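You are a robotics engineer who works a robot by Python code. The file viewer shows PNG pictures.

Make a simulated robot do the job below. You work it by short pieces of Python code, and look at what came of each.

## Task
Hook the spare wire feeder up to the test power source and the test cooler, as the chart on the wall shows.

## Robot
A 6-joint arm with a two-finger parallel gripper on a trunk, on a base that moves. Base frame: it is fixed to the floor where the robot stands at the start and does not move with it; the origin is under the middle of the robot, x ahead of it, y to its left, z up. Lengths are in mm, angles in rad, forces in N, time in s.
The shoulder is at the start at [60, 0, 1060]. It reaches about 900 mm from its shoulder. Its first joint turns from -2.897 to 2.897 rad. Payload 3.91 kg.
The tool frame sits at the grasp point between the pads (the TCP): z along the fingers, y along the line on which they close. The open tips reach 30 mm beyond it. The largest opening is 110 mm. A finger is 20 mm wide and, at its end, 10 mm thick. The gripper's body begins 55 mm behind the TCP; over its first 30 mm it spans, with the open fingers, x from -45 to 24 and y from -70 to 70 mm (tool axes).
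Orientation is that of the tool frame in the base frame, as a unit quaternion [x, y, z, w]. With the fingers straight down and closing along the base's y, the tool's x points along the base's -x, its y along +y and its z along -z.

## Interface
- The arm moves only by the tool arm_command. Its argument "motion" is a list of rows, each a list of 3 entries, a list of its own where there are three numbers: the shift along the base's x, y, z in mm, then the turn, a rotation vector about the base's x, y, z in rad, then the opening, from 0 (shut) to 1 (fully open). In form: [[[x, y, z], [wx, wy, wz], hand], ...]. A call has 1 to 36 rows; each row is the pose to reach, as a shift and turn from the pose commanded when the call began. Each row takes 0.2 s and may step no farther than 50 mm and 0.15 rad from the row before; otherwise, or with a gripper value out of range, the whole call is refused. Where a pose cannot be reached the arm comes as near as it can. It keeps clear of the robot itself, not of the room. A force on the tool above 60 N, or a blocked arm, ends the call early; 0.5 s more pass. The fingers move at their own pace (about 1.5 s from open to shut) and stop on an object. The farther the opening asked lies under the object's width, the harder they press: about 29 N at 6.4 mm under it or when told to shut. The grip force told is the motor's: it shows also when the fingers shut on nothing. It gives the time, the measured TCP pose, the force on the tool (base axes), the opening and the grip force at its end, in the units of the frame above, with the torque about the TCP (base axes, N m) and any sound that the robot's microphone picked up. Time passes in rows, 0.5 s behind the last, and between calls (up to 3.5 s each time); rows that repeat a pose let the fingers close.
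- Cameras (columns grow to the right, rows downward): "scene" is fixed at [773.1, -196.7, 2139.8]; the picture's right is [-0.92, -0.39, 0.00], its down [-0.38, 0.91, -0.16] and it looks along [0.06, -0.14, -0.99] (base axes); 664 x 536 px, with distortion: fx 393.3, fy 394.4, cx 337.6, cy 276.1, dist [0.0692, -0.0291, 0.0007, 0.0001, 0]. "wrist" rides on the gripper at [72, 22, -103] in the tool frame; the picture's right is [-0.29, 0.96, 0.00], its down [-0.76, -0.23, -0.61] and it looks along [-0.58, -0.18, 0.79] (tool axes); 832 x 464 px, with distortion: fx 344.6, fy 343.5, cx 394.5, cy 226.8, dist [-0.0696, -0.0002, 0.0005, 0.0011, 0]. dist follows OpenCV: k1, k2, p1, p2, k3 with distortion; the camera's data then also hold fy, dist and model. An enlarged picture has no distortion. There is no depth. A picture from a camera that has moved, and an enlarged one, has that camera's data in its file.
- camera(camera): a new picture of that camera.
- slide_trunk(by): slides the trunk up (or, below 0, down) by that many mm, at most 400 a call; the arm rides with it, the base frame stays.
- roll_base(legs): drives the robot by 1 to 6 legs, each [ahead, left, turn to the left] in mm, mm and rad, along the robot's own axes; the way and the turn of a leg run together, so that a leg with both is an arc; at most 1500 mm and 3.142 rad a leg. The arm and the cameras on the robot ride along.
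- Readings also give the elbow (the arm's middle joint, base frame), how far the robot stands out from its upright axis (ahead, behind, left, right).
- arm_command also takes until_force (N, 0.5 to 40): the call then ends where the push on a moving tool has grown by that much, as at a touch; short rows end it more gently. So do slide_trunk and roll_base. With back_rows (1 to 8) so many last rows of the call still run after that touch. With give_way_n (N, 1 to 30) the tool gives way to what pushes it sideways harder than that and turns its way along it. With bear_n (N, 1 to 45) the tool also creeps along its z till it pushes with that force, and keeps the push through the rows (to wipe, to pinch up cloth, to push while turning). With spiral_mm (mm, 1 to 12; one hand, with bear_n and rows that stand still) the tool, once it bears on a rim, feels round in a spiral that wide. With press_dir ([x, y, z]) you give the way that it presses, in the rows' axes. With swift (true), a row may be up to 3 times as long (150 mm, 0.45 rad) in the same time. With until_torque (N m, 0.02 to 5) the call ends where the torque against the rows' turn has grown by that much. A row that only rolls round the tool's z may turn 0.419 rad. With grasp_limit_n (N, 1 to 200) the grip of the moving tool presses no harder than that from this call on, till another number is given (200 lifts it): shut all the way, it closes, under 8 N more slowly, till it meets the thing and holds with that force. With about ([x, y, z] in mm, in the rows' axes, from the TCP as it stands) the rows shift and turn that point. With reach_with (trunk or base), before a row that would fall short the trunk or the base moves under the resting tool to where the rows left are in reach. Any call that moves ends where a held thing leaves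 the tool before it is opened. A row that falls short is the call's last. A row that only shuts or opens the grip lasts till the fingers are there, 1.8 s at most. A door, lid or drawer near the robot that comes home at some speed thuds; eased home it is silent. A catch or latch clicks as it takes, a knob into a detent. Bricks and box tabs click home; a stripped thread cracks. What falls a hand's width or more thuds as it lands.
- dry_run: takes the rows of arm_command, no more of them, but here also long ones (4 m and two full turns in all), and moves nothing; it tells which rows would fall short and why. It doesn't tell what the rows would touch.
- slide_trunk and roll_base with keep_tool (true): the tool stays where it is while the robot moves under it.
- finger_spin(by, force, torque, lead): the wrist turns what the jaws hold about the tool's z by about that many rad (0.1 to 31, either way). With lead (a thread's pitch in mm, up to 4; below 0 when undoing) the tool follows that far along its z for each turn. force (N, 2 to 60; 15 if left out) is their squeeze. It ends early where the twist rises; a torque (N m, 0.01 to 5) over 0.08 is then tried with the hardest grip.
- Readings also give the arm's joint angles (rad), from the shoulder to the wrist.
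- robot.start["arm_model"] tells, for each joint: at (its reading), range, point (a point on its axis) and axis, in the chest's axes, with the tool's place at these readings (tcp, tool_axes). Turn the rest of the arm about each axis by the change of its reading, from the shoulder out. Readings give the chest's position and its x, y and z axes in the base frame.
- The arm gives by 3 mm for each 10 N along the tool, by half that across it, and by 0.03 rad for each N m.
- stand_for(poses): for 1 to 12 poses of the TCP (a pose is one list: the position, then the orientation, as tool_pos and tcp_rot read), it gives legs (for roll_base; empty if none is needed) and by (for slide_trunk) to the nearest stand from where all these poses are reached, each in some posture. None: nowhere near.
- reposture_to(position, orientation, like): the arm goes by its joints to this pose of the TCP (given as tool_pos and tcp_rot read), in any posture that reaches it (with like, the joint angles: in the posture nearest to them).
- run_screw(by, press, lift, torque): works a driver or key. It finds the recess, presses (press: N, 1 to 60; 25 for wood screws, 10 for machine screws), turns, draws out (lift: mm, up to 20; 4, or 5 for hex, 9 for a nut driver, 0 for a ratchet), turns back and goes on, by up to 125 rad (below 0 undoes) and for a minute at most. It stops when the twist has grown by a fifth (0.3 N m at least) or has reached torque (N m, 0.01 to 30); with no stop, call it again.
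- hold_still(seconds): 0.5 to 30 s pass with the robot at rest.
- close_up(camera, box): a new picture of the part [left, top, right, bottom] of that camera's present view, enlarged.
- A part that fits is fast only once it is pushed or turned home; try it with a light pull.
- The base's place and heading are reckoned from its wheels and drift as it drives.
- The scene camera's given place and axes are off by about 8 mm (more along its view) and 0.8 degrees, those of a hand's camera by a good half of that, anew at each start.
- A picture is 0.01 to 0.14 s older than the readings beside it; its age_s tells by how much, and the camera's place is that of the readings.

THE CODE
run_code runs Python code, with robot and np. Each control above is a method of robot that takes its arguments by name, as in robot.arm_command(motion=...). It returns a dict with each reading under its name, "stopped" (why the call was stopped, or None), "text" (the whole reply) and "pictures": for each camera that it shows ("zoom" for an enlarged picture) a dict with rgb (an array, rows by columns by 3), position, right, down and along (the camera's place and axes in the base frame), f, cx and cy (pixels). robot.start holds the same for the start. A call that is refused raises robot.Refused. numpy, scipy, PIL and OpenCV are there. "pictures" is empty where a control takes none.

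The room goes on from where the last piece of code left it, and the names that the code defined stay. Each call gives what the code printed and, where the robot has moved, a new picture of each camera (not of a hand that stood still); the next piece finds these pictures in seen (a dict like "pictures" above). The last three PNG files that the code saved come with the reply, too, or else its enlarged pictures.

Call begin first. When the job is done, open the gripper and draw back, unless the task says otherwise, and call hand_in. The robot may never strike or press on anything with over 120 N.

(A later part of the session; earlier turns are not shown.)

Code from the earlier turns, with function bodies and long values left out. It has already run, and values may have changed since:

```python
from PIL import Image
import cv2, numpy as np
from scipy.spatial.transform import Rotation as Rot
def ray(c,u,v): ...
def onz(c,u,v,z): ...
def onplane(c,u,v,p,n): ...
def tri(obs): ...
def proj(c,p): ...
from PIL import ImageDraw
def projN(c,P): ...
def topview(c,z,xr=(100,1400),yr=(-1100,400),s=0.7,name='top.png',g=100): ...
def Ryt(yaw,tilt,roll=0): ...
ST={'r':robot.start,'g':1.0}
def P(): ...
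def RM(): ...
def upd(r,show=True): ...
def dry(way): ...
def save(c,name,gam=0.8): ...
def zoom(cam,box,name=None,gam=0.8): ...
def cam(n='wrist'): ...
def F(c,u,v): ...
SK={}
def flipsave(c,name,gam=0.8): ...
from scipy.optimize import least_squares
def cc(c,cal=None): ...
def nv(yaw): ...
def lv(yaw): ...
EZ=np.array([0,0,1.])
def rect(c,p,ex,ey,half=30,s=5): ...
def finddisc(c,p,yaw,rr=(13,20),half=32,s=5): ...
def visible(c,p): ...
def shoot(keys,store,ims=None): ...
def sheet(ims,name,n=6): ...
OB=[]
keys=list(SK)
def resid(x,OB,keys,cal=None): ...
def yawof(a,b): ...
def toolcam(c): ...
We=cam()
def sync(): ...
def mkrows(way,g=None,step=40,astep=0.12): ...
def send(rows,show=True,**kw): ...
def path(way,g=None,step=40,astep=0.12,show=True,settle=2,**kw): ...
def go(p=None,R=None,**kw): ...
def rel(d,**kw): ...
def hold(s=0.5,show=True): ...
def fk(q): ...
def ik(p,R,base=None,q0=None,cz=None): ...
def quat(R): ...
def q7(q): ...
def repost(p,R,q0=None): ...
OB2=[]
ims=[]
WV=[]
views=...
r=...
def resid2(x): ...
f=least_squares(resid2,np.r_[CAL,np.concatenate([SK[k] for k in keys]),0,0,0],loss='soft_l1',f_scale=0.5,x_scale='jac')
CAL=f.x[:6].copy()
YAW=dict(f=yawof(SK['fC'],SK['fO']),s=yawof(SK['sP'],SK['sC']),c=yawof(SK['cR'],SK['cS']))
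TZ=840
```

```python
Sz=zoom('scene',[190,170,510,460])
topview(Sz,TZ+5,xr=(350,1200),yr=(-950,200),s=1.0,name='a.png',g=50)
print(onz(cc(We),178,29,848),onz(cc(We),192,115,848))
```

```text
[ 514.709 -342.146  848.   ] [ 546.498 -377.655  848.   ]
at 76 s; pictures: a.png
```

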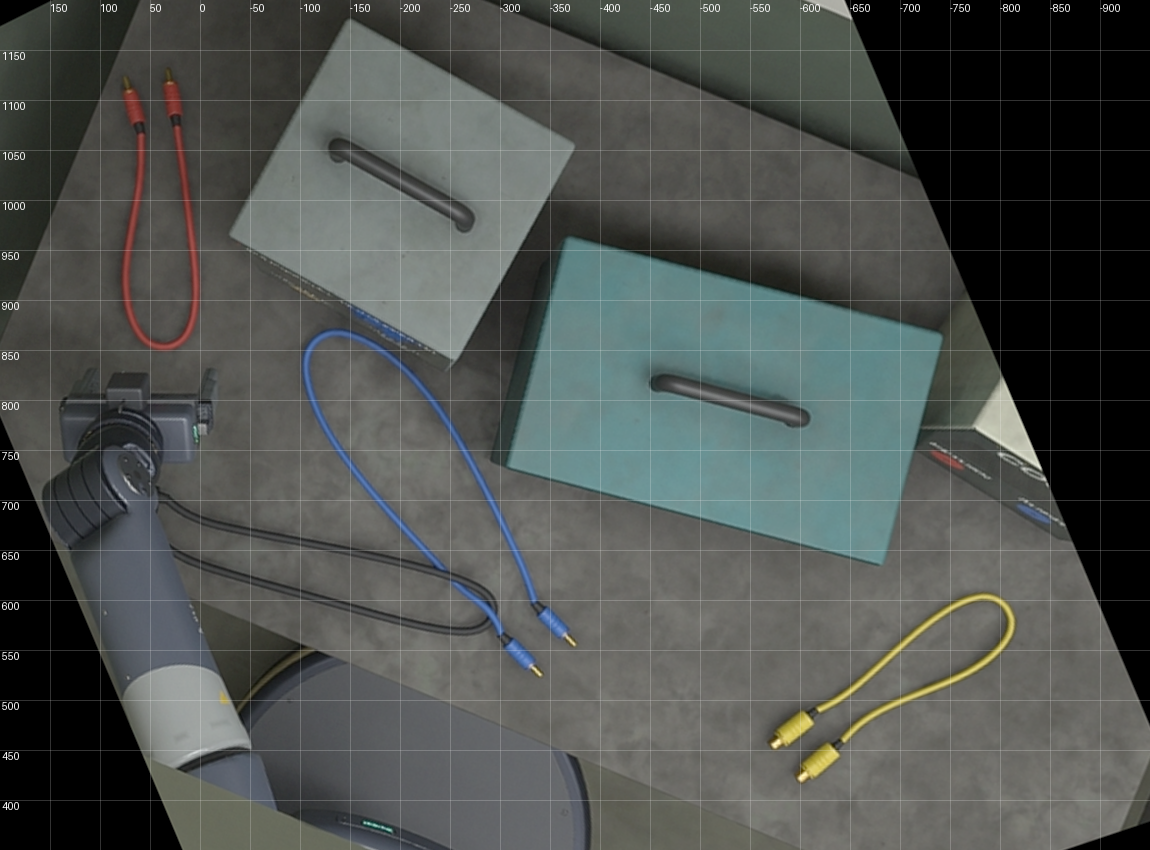

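```python
pairs=[((1125,75),(1134,76)),((1133,32),(1143,32)),((853,36),(851,35)),((525,-341),(514.7,-344)),((555,-375),(546.5,-379.5)),((605,-785),(597,-797)),((578,-812),(572,-825)),((738,-291),(730,-295))]
def e(x):
    c=cc(Sz,x);return np.r_[np.concatenate([(onz(c,*proj(Sz,(*a,845)),845)[:2]-b) for a,b in pairs]),x[:3]/0.014*2,x[3:]/12*2]
g_=least_squares(e,np.zeros(6),x_scale='jac');SCAL=g_.x;print(SCAL,g_.fun)
def sc(c): return cc(c,SCAL)
HB=-0.386
def B(u,v,z): return u*nv(HB)+v*lv(HB)+z*EZ
def UV(p): return np.array([np.dot(p,nv(HB)),np.dot(p,lv(HB)),p[2]])
def at(p,R,off=(0,0,30)): return np.array(p,float)-R@np.array(off,float)
def tip(off=(0,0,30)): return P()+RM()@np.array(off,float)
def wtop(p,name='a.png',half=90,z=None,g=20,c=None):
    c=cam() if c is None else c
    topview(cc(c),p[2] if z is None else z,xr=(p[0]-half,p[0]+half),yr=(p[1]-half,p[1]+half),s=400/half,name=name,g=g);return c
def stop_(name='s.png',z=TZ+5):
    c=sc(zoom('scene',[190,150,520,470]));topview(c,z,xr=(300,1150),yr=(-1000,200),s=0.95,name=name,g=50);return c
R=Ryt(-0.58,0.1)
way=[((700,-100,1060),Ryt(-0.3,0.4)),((560,-500,1060),Ryt(-0.5,0.3)),(at((545,-815,1000),R),R),(at((545,-815,890),R),R)]
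r=dry(way);print(ik(*way[-1]));assert 'every row' in r['text']
r=path(way,g=0.25)
wtop((560,-800,TZ+3))
```

```text
[ -0.002  -0.006   0.006  13.024  -8.851 -25.043] [-2.156  0.242 -3.252  0.185  2.317  2.501  2.288 -1.415  0.859 -0.709 -0.684 -0.308 -3.247  0.51   4.156 -0.742 -0.325 -0.889  0.905  2.171 -1.475 -4.174]
every row is in reach
(array([ 0.701,  1.233,  0.505,  0.05 ,  1.316, -0.52 ]), 0.0)
t 82.1 pos [543.8, -816.2, 921.3] F [0.9, 0.4, 1.3] T [0.02, 0.03, -0.01] gap 27.4 0.1 q [0.705, 1.236, 0.0, 0.489, 0.051, 1.332, -0.52] STOP: None {}
at 82 s; pictures: scene, wrist, a.png
```

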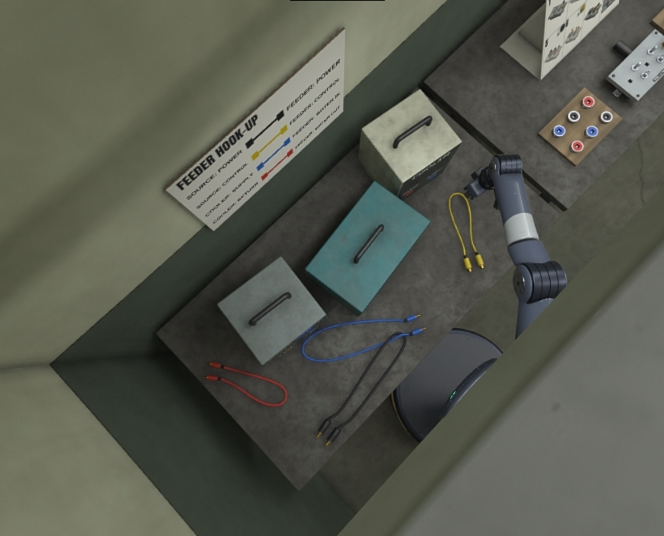

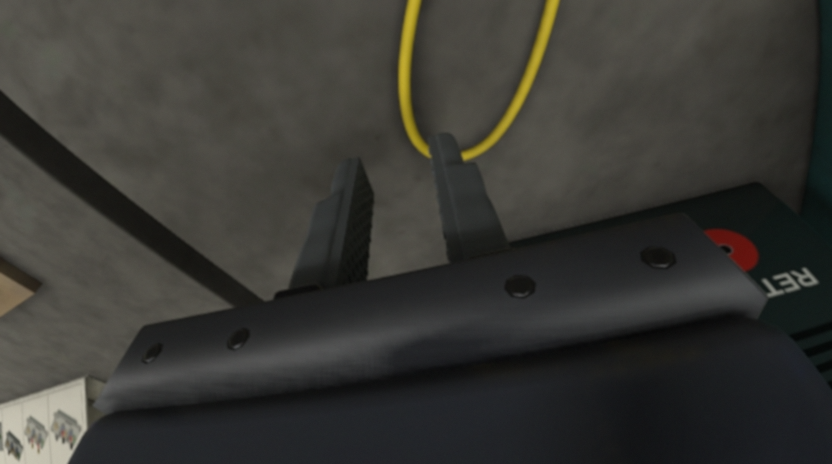

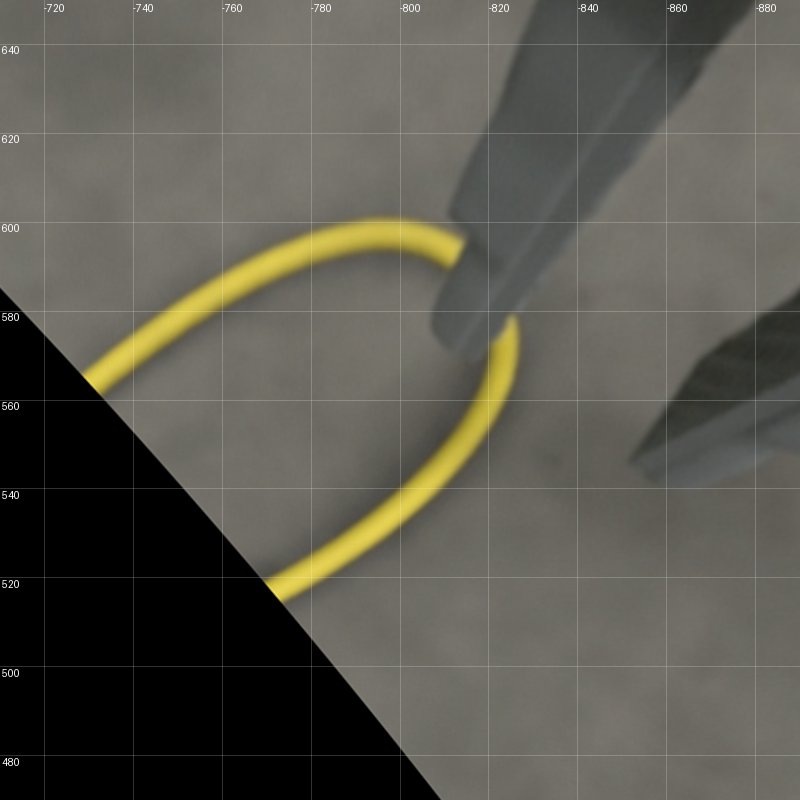

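```python
def grip(g,n=3,**kw):
    ST['g']=g;return send([[[0,0,0],[0,0,0],g]]*n,**kw)
def touchdown(dz=25,F=3.5,up=1.0):
    r=rel((0,0,-dz),step=2,until_force=F,settle=0)
    R=RM();print('low corner z',min(tip((10,0,30))[2],tip((-10,0,30))[2]))
    if r['stopped']:
        r=rel((0,0,up))
    return r
R=Ryt(-0.5,0.05)
go(at((557,-819,853),R),R,step=15)
touchdown(20)
grip(0.0,5)
r=rel((0,0,60),step=15)
```

```text
t 83.3 pos [556.8, -819.1, 884.7] F [0.0, 0.2, 0.4] T [0.01, 0.02, -0.04] gap 27.4 0.1 q [0.684, 1.367, 0.0, 0.333, 0.03, 1.398, -0.572] STOP: None {}
t 85.7 pos [557.2, -819.7, 871.0] F [0.1, -0.3, 0.0] T [-0.01, -0.01, -0.01] gap 27.4 0.4 q [0.686, 1.381, 0.0, 0.346, 0.03, 1.372, -0.572] STOP: stopped in row 9: the force on the tool changed by as much as was asked; the commanded pose now lies on the row's line, as far along as the tool got {}
low corner z 840.5463503350253
t 86.3 pos [557.7, -819.4, 872.4] F [0.5, 0.0, 0.9] T [0.02, 0.0, 0.0] gap 27.4 0.0 q [0.684, 1.381, 0.0, 0.344, 0.03, 1.374, -0.572] STOP: None {}
t 87.9 pos [558.0, -819.3, 872.4] F [-0.4, -0.5, -0.4] T [0.0, -0.02, 0.02] gap 4.9 28.5 q [0.684, 1.382, 0.0, 0.34, 0.03, 1.377, -0.572] STOP: None {}
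t 89.2 pos [556.6, -820.7, 929.4] F [-0.4, -0.1, -0.7] T [0.0, -0.01, -0.01] gap 4.7 29.2 q [0.686, 1.325, 0.0, 0.281, 0.03, 1.494, -0.569] STOP: None {}
at 89 s; pictures: scene, wrist
```

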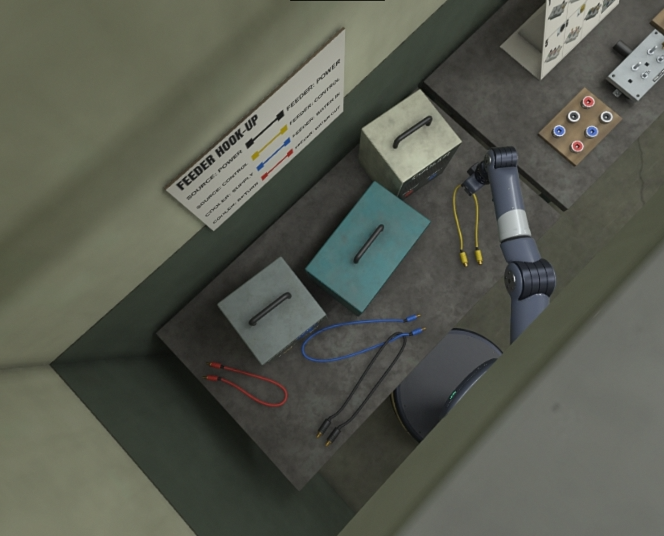

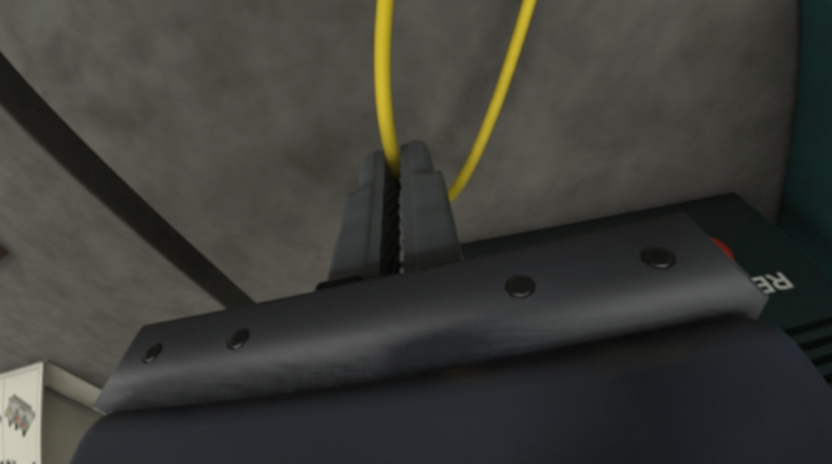

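```python
R=Ryt(-0.6,0.1);R2=Ryt(-0.8,0.1)
way=[(at((530,-770,1020),R),R),(at((480,-700,1140),R),R),(at((470,-690,1210),R),R),(at(B(610,-650,1210),R2),R2)]
r=dry(way);print(ik(*way[-1]));assert 'every row' in r['text']
r=path(way,step=20,settle=5)
```

```text
would fall short: row 4 (row 4: joint 5 at its end (1 is at the shoulder); short by 36.0 mm and 0.035 rad; the last pose is in reach with the trunk moved by 50.0 mm; with reach_with the robot looks for a place from which the rows are in reach)
(array([ 1.043,  0.982,  0.035,  0.066,  2.002, -0.599]), 12.2)
Traceback (most recent call last):
  File "code21", line 4, in <module>
    r=dry(way);print(ik(*way[-1]));assert 'every row' in r['text']
                                          ^^^^^^^^^^^^^^^^^^^^^^^^
AssertionError
at 89 s; pictures: scene, wrist
```

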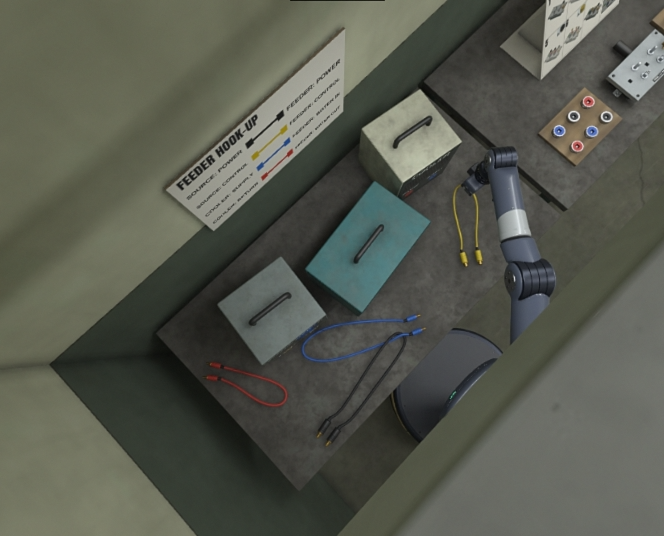

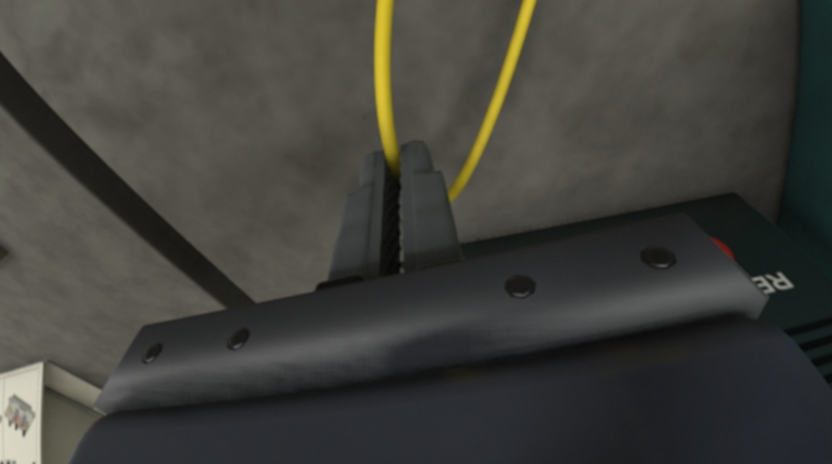

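```python
def chk(way):
    r=robot.dry_run(motion=mkrows(way,step=300,astep=0.8))
    if 'every row' not in r['text']: print(r['text']);raise RuntimeError('reach')
    return way
R=Ryt(-0.6,0.3);R2=Ryt(-0.8,0.5)
way=[(at((530,-770,1020),R),R),(at((480,-700,1140),R),R),(at((470,-690,1200),R),R),(at(B(620,-650,1200),R2),R2)]
r=path(chk(way),step=20,settle=5)
```

```text
t 96.7 pos [317.8, -824.8, 1227.8] F [0.5, -1.1, -0.2] T [-0.03, -0.02, 0.0] gap 4.7 28.4 q [1.131, 0.665, 0.0, 0.691, 0.325, 1.4, -0.717] STOP: None {}
at 97 s; pictures: scene, wrist
```

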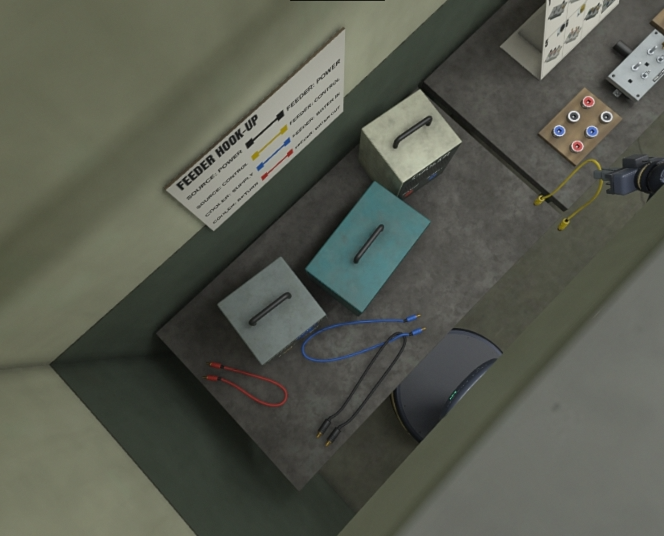

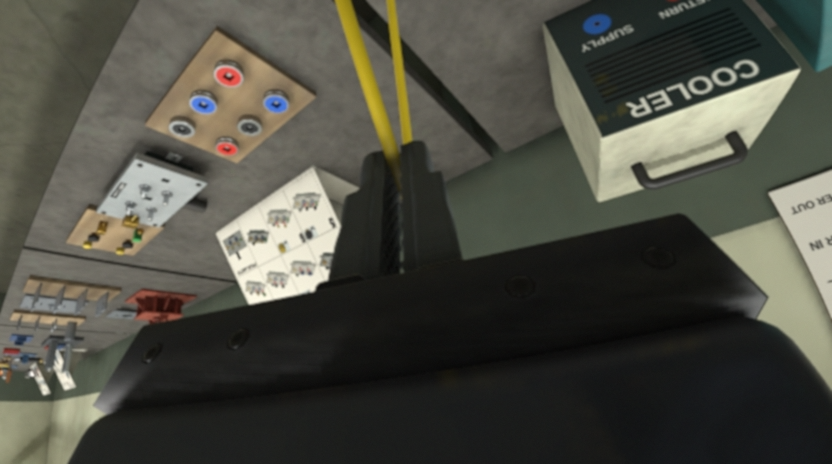

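```python
s=sc(seen['scene'])
for z in (880,920,960): print(z,UV(onz(s,561,229,z)),UV(onz(s,537,204,z)))
print(UV(onz(s,562,211,840)),UV(onz(s,423,84,840)),UV(onz(s,300,489,840)))
zoom('scene',[500,120,664,260],'a.png');
```

```text
880 [ 518.575 -668.862  880.   ] [ 629.436 -680.597  880.   ]
920 [ 526.846 -645.063  920.   ] [ 634.258 -656.433  920.   ]
960 [ 535.116 -621.264  960.   ] [ 639.08  -632.269  960.   ]
[ 548.762 -743.457  840.   ] [1210.696 -762.59   840.   ] [552.78  509.989 840.   ]
at 101 s; pictures: a.png
```

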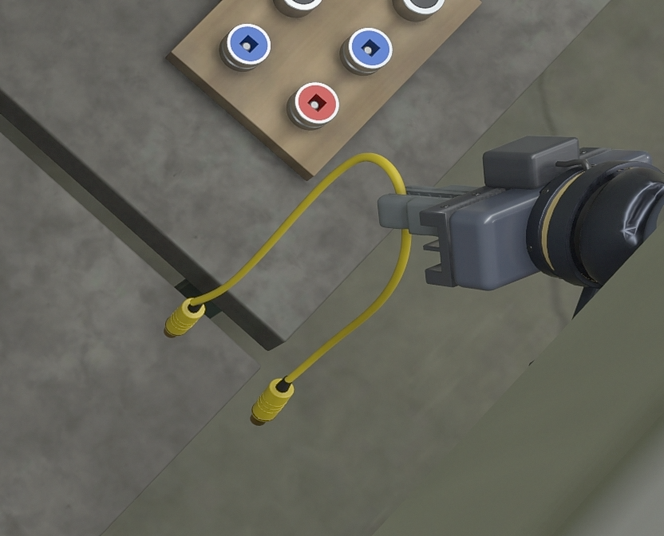

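```python
R2=Ryt(-0.8,0.5);R3=Ryt(-0.95,0.5)
way=[(at(B(720,-650,1190),R2),R2),(at(B(730,-650,1100),R2),R2),(at(B(800,-660,1000),R3),R3),(at(B(850,-665,900),R3),R3),(at(B(850,-665,860),R3),R3)]
r=path(chk(way),step=15,settle=3)
```

```text
t 113.0 pos [527.0, -923.9, 886.0] F [0.9, -0.1, 0.9] T [0.03, 0.01, -0.02] gap 4.7 28.7 q [0.806, 1.361, 0.0, 0.415, 0.147, 0.883, -0.309] STOP: None {}
t 113.3 pos [527.0, -923.9, 886.0] F [0.6, -0.9, 0.5] T [-0.01, 0.01, 0.02] gap 4.7 29.2 q [0.806, 1.361, 0.0, 0.415, 0.147, 0.883, -0.309] STOP: None {}
at 113 s; pictures: scene, wrist
```

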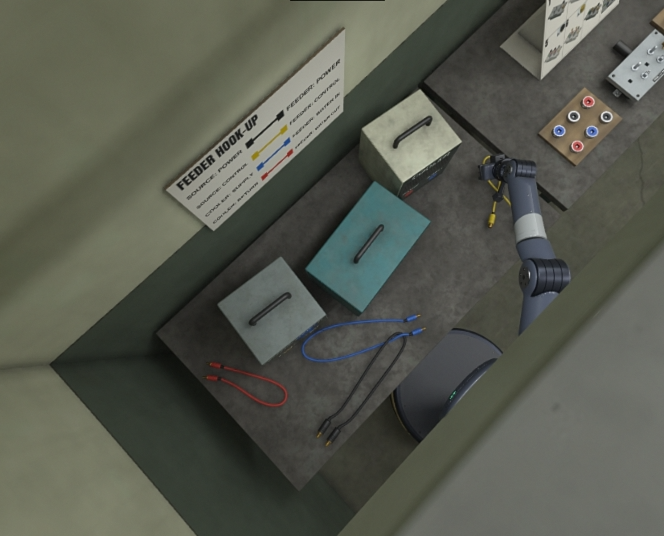

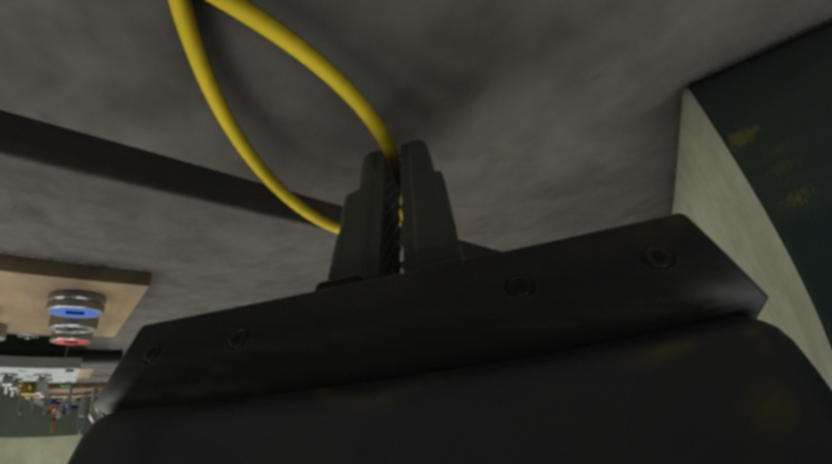

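```python
r=rel((0,0,-8),step=8)
grip(0.25,4)
R=Ryt(-0.8,0.4)
r=path(chk([(ST['cp']+[-10,15,100],None),(at(B(680,-350,1080),R),Ryt(-0.4,0.4))]),step=30)
zoom('scene',[440,120,600,260],'a.png');
```

```text
t 114.0 pos [528.1, -923.0, 878.4] F [0.1, -0.5, -0.1] T [0.02, 0.01, 0.0] gap 4.7 29.7 q [0.805, 1.37, 0.0, 0.421, 0.147, 0.869, -0.309] STOP: None {}
t 115.6 pos [528.7, -922.7, 879.9] F [0.0, 0.1, -0.4] T [0.02, -0.01, 0.0] gap 27.8 0.2 q [0.805, 1.37, 0.0, 0.417, 0.147, 0.874, -0.309] STOP: None {}
t 120.2 pos [487.6, -570.6, 1107.6] F [0.9, 0.3, 0.5] T [-0.02, 0.01, 0.02] gap 27.8 0.1 q [0.642, 0.248, 0.0, 1.609, 0.279, 0.972, -0.75] STOP: None {}
at 120 s; pictures: scene, wrist, a.png
```

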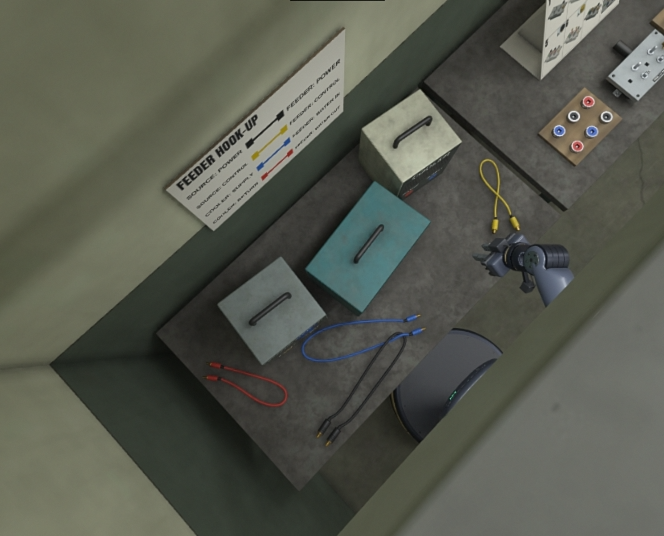

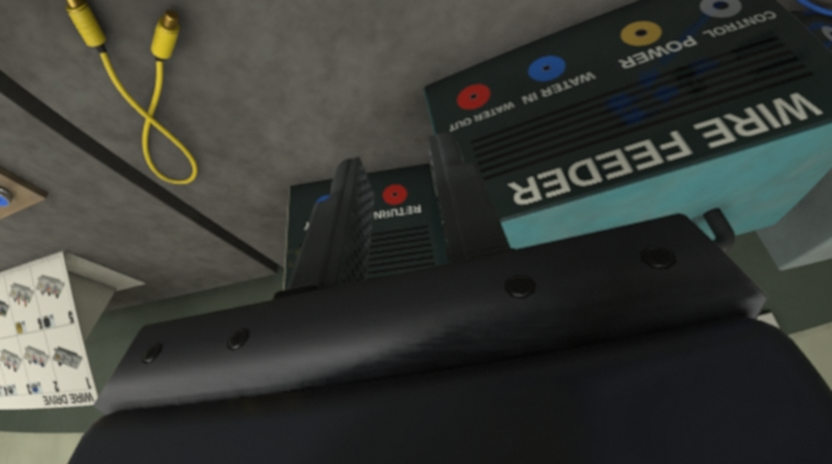

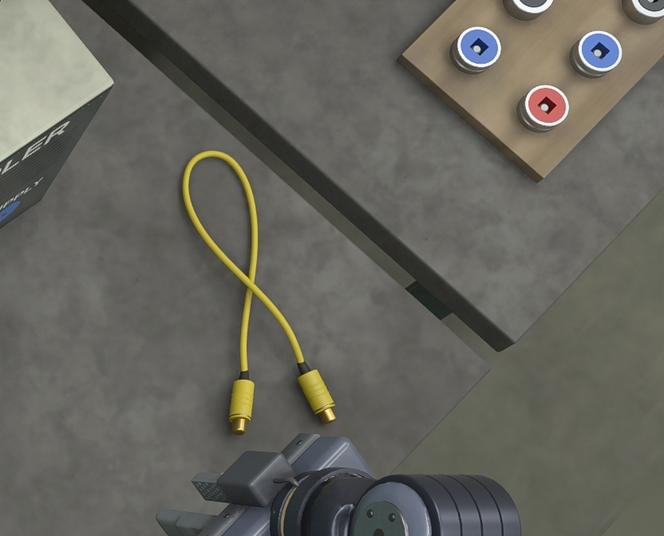

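```python
R=Ryt(1.45,0.15)
way=[((650,-200,1120),Ryt(0.3,0.3)),(at((830,35,1060),R),R),(at((851,37,890),R),R)]
print(ik(*way[1]),ik(*way[2]))
r=path(chk(way),g=0.25,step=35)
wtop((860,35,TZ+3));
```

```text
(array([-0.733,  1.09 ,  0.279,  0.135,  1.704, -1.083]), 0.0) (array([-0.725,  1.253,  0.464,  0.137,  1.359, -1.138]), 0.0)
t 126.7 pos [848.0, 32.4, 920.0] F [0.2, -0.1, 0.0] T [0.02, -0.04, 0.05] gap 27.8 0.1 q [-0.724, 1.227, 0.0, 0.517, 0.141, 1.332, -1.143] STOP: None {}
at 127 s; pictures: scene, wrist, a.png
```

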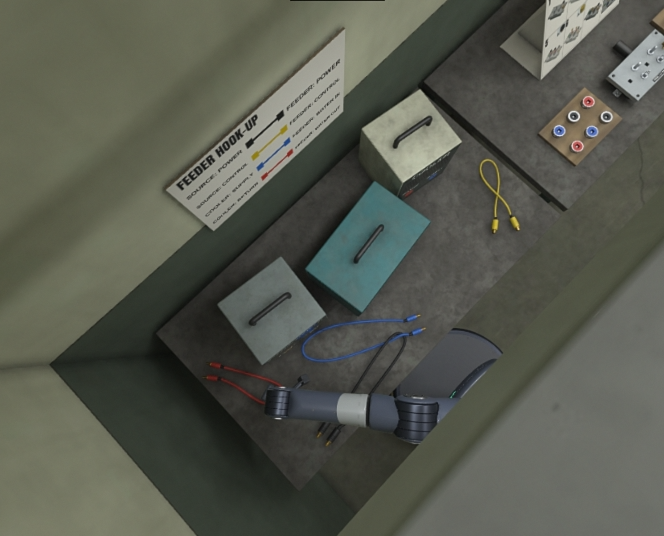

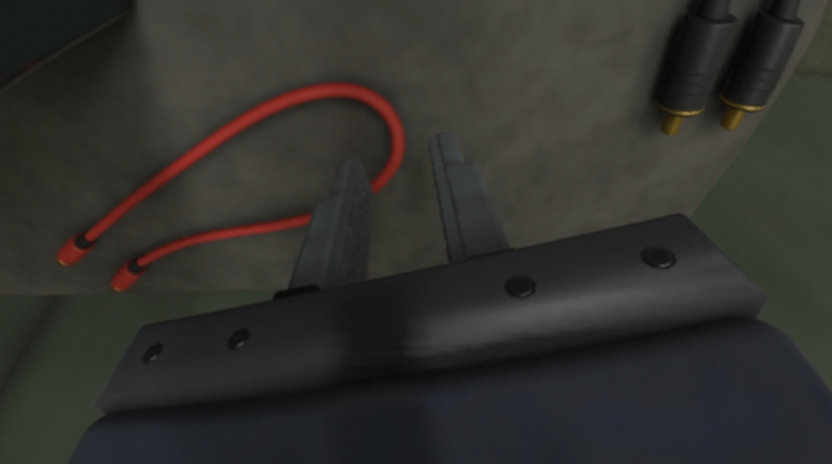

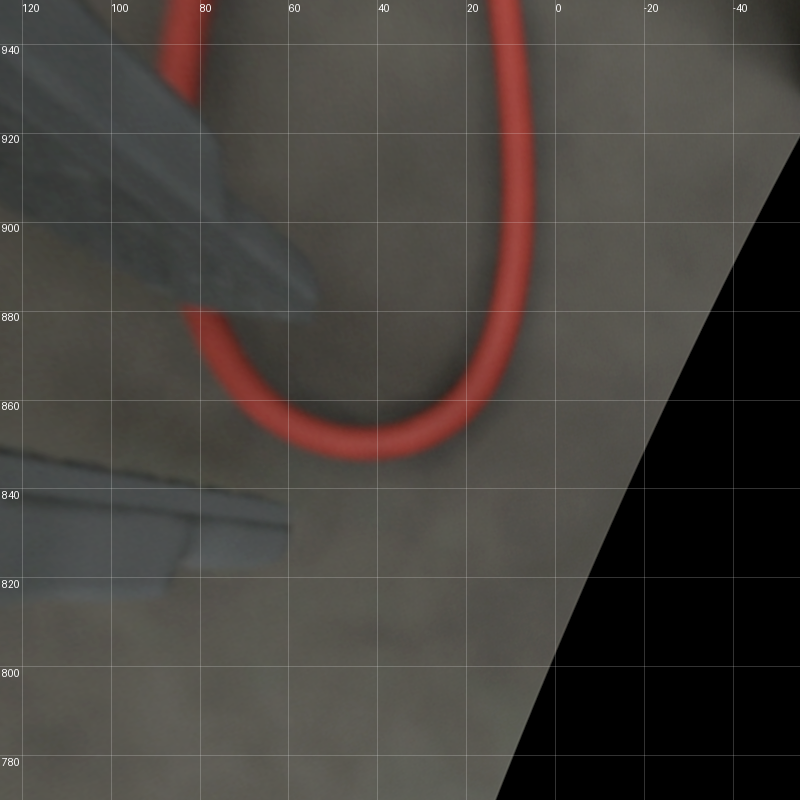

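```python
R=Ryt(1.57,0.05)
path(chk([(at((850,43,853),R),R)]),step=15)
touchdown(20)
grip(0.0,5)
assert 3<ST['r']['finger_gap']<9
R1=Ryt(1.4,0.2);R2=Ryt(1.3,0.25)
r=path(chk([(at((850,43,900),R),R),(at((840,45,1040),R1),R1),(at((790,30,1130),R2),R2),(at((740,-10,1200),R2),R2)]),step=15,settle=3)
```

```text
t 127.8 pos [849.1, 43.5, 882.4] F [-0.1, -0.8, -0.4] T [0.0, -0.03, 0.01] gap 27.8 0.1 q [-0.764, 1.344, 0.0, 0.387, 0.047, 1.393, -1.206] STOP: None {}
t 130.0 pos [850.1, 42.1, 870.0] F [1.0, -0.7, 0.9] T [-0.02, 0.01, -0.02] gap 27.8 0.3 q [-0.763, 1.36, 0.0, 0.391, 0.047, 1.374, -1.206] STOP: stopped in row 8: the force on the tool changed by as much as was asked; the commanded pose now lies on the row's line, as far along as the tool got {}
low corner z 839.5540875309662
t 130.6 pos [849.9, 42.9, 871.5] F [0.2, 1.0, 0.0] T [0.02, 0.0, -0.01] gap 27.8 0.2 q [-0.763, 1.354, 0.0, 0.398, 0.049, 1.372, -1.208] STOP: None {}
t 132.2 pos [850.3, 43.1, 871.4] F [-0.1, 0.5, 0.1] T [-0.02, 0.01, -0.02] gap 6.7 29.0 q [-0.763, 1.358, 0.0, 0.391, 0.047, 1.377, -1.206] STOP: None {}
t 138.6 pos [736.1, -14.3, 1230.8] F [-1.2, 0.8, -0.8] T [-0.04, 0.06, 0.01] gap 6.3 29.3 q [-0.684, 0.628, 0.0, 0.679, 0.209, 1.689, -0.96] STOP: None {}
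at 139 s; pictures: scene, wrist
```

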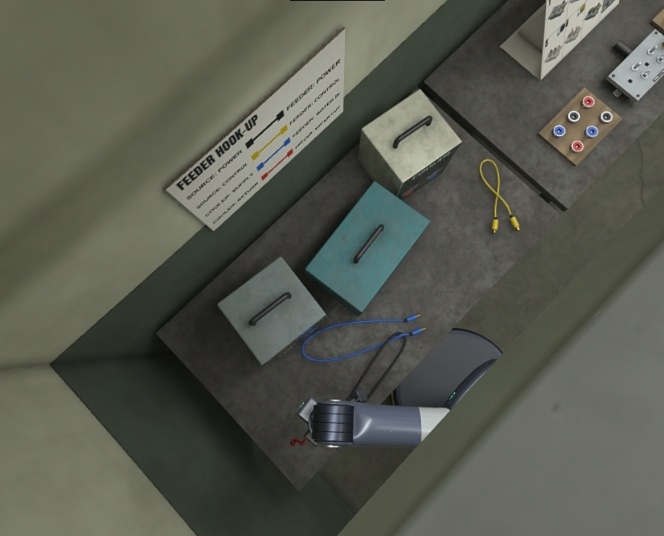

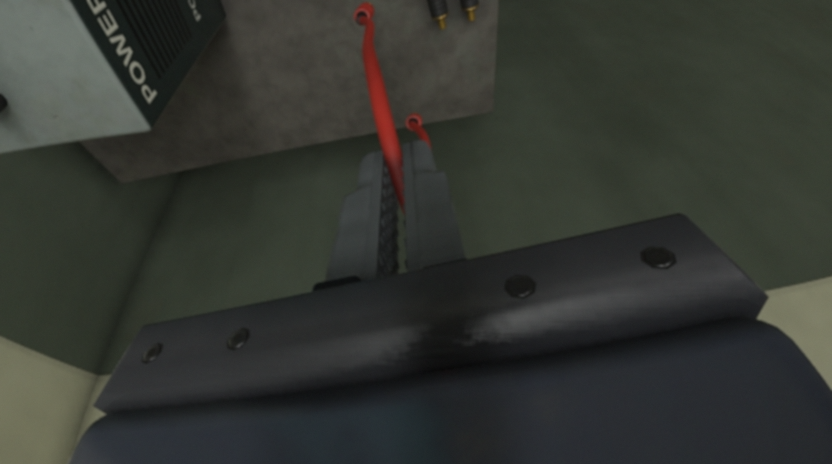

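```python
R1=Ryt(1.2,0.05,-0.25);R2=Ryt(1.05,0.0,-0.4)
way=[(at(B(660,100,1215),R1),R1),(at(B(660,-150,1215),R2),R2),(at(B(690,-400,1215),R2),R2),(at(B(800,-460,1190),R2),R2)]
for w in way: print(ik(*w))
r=path(chk(way),step=20,settle=5)
hold(3)
zoom('scene',[400,140,580,300],'a.png');
```

```text
(array([-0.58 ,  0.195,  1.227, -0.092,  1.481, -1.004]), 0.0)
(array([ 0.064, -0.063,  1.514, -0.028,  1.292, -1.5  ]), 0.0)
(array([ 0.707,  0.292,  1.146,  0.218,  1.367, -2.153]), 0.0)
(array([ 0.658,  0.668,  0.688,  0.198,  1.438, -2.088]), 0.0)
t 151.3 pos [489.6, -638.2, 1240.2] F [-0.2, -0.6, 0.2] T [-0.04, -0.02, 0.0] gap 6.4 28.8 q [0.709, 0.335, 0.0, 1.103, 0.223, 1.363, -2.149] STOP: None {}
t 153.8 pos [558.3, -722.5, 1218.4] F [-0.3, -1.0, -1.8] T [-0.03, 0.0, -0.02] gap 6.4 29.5 q [0.665, 0.661, 0.0, 0.698, 0.206, 1.431, -2.087] STOP: None {}
t 157.1 pos [558.3, -722.5, 1218.5] F [0.1, 0.7, -1.5] T [-0.06, 0.04, -0.02] gap 6.4 28.9 q [0.665, 0.661, 0.0, 0.698, 0.206, 1.431, -2.087] STOP: None {}
at 158 s; pictures: scene, wrist, a.png
```

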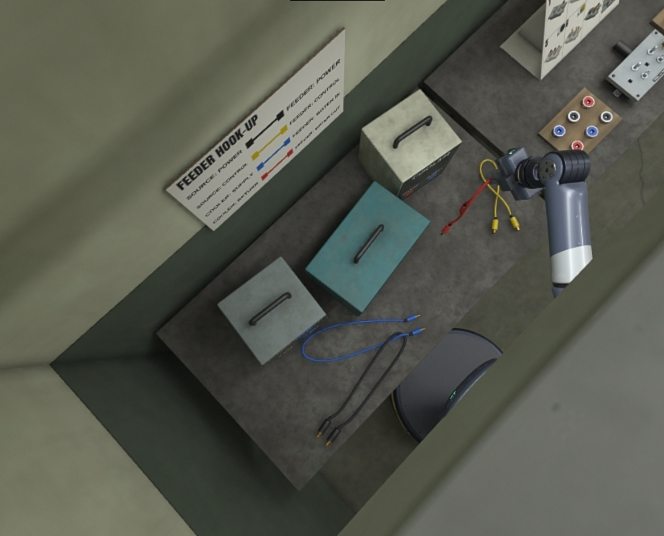

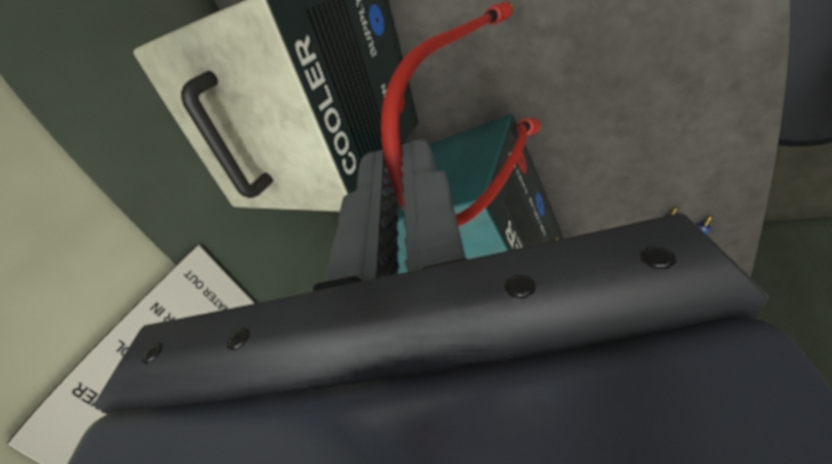

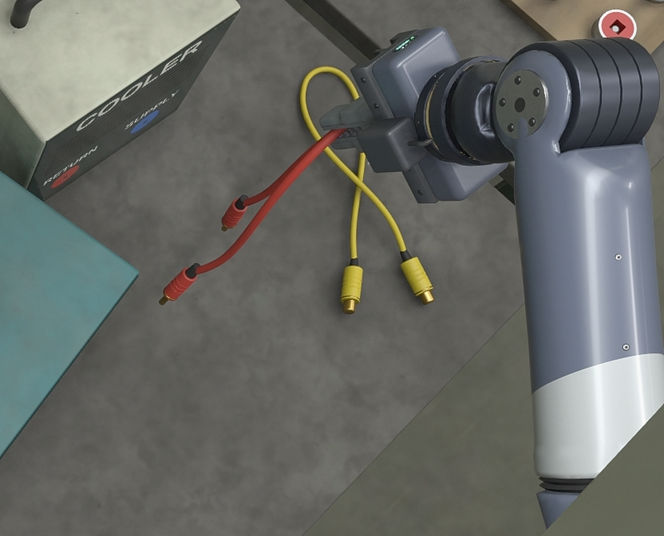

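```python
s=sc(seen['scene']);w=cc(seen['wrist'])
for a,b in(((461,214),(503,12)),((446,230),(532,125))):
    p,e_=tri([(s,*a),(w,*b)]);print(UV(p),e_)
print(UV(tip()))
```

```text
[ 791.532 -463.877  924.806] [6.657 6.657]
[ 785.174 -368.476  977.104] [1.485 1.485]
[ 801.013 -460.661 1190.951]
at 158 s; pictures: none, as the robot has not moved
```

```python
R2=Ryt(1.1,0.0,-0.4);R3=Ryt(1.15,0.0,-0.2);R4=Ryt(1.18,0.0,0.0)
way=[(at(B(850,-495,1160),R2),R2),(at(B(845,-495,1120),R2),R2),(at(B(760,-490,1070),R3),R3),(at(B(670,-470,990),R3),R3),(at(B(615,-455,900),R4),R4),(at(B(605,-450,855),R4),R4)]
r=path(chk(way),step=14,settle=3)
zoom('scene',[400,160,560,300],'a.png');
```

```text
t 169.5 pos [390.8, -643.9, 886.7] F [-0.2, -0.1, -0.2] T [0.02, -0.01, -0.05] gap 6.4 28.8 q [0.808, 0.768, 0.0, 1.548, 0.005, 0.82, -2.372] STOP: None {}
t 170.2 pos [390.7, -643.9, 886.9] F [0.3, -0.2, -0.5] T [-0.02, 0.01, -0.01] gap 6.4 28.6 q [0.808, 0.768, 0.0, 1.548, 0.005, 0.82, -2.372] STOP: None {}
at 170 s; pictures: scene, wrist, a.png
```

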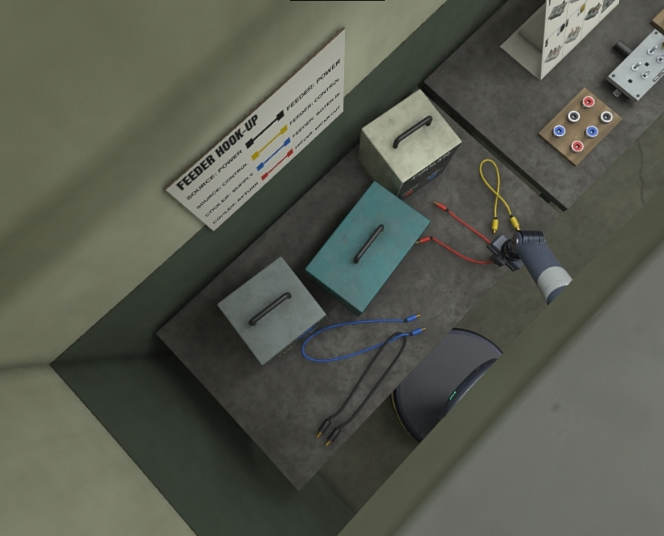

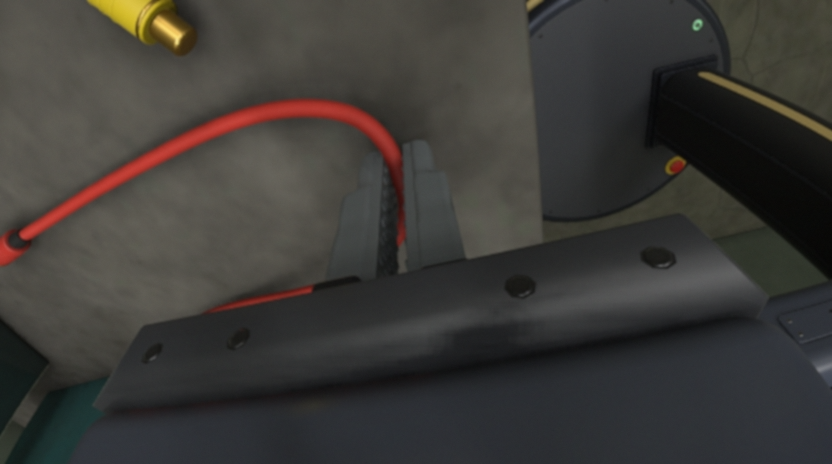

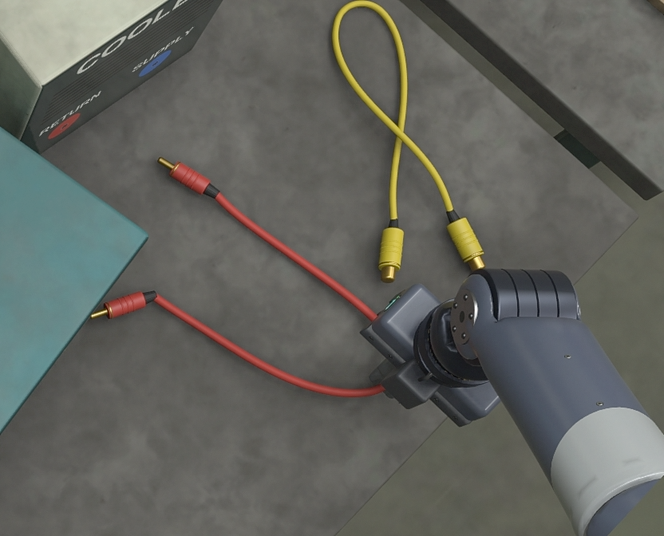

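```python
rel((0,0,-9),step=9)
grip(0.25,4)
R=Ryt(-0.4,0.3)
r=path(chk([(ST['cp']+[0,0,100],None),(at(B(740,-400,950),R),R)]),g=0.25,step=30)
grip(0.8,3)
Wr=wtop(B(810,-400,TZ+8),half=130);
```

```text
t 171.0 pos [391.5, -643.5, 877.5] F [0.3, 0.4, 0.7] T [0.02, 0.03, -0.01] gap 6.4 28.5 q [0.81, 0.789, 0.0, 1.552, 0.005, 0.798, -2.374] STOP: None {}
t 172.4 pos [391.6, -643.7, 877.5] F [-0.1, 0.6, 0.5] T [-0.01, 0.02, 0.03] gap 27.7 0.1 q [0.81, 0.789, 0.0, 1.55, 0.005, 0.799, -2.374] STOP: None {}
t 176.5 pos [526.5, -644.0, 980.2] F [-0.6, 0.4, 1.3] T [-0.01, -0.01, 0.02] gap 27.7 0.0 q [0.63, 0.648, 0.0, 1.436, 0.225, 0.82, -0.744] STOP: None {}
t 178.1 pos [526.8, -643.6, 980.7] F [-0.5, 0.2, -0.2] T [-0.02, -0.01, -0.02] gap 88.2 0.1 q [0.632, 0.648, 0.0, 1.436, 0.236, 0.822, -0.749] STOP: None {}
at 178 s; pictures: scene, wrist, a.png
```

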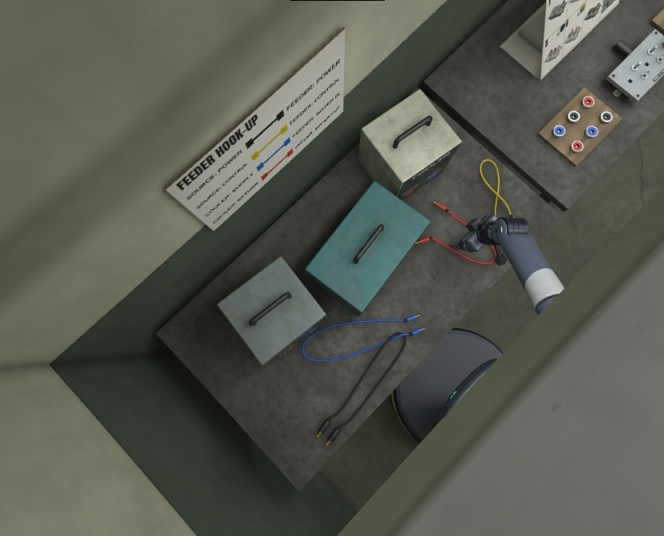

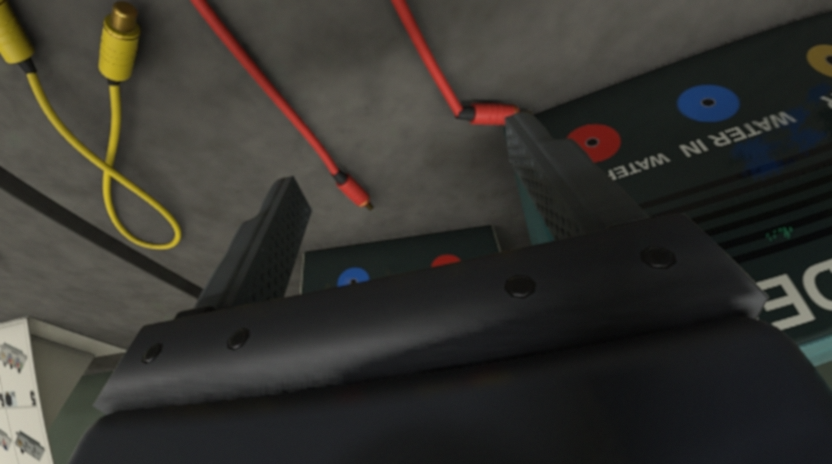

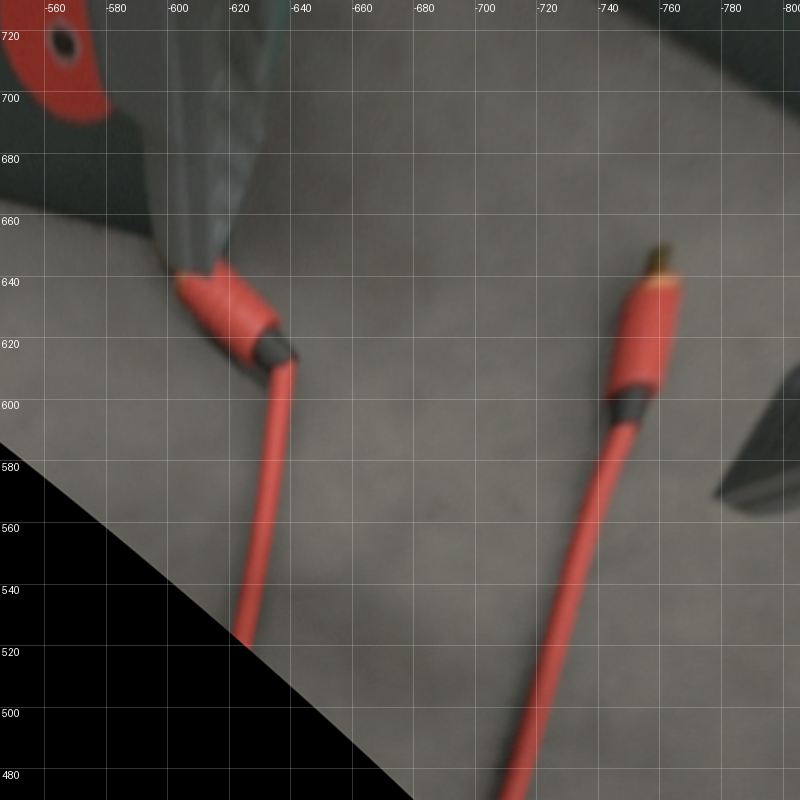

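```python
def zat(p,hw=70,camn='wrist',w=None):
    w=cam(camn) if w is None else w
    u,v=proj(cc(w) if camn=='wrist' else sc(w),p);H,W=w['rgb'].shape[:2];hh=hw*H/W
    u=np.clip(u,hw,W-hw);v=np.clip(v,hh,H-hh)
    z=zoom(camn,[u-hw,v-hh,u+hw,v+hh]);return cc(z) if camn=='wrist' else sc(z)
def ptop(c,p,yaw,name='a.png',half=50,s=8):
    im=rect(c,p,-lv(yaw),-nv(yaw),half,s);im=np.clip(255*(im/255.)**0.7,0,255).astype('u1')
    im=Image.fromarray(im);d=ImageDraw.Draw(im,'RGBA');n=2*half*s
    for a in range(-half,half+1,10):
        k=(half-a)*s;col=(255,255,0,140) if a==0 else (255,255,255,60)
        d.line([(0,k),(n,k)],fill=col);d.text((2,k),str(a));d.line([(k,0),(k,n)],fill=col);d.text((k+2,2),str(a))
    im.save(name)
R=Ryt(-0.19,0.1)
pc=np.array([620,-755,TZ+8.])
r=path(chk([(at(pc+[15,0,50],R),R)]),g=0.55,step=25,settle=4)
c=zat(pc,110);ptop(c,pc,-0.19)
```

```text
t 180.8 pos [633.0, -751.5, 928.0] F [-0.1, -0.5, 0.7] T [0.0, 0.03, 0.02] gap 60.9 0.0 q [0.55, 1.208, 0.0, 0.525, 0.068, 1.33, -0.756] STOP: None {}
at 181 s; pictures: scene, wrist, a.png
```

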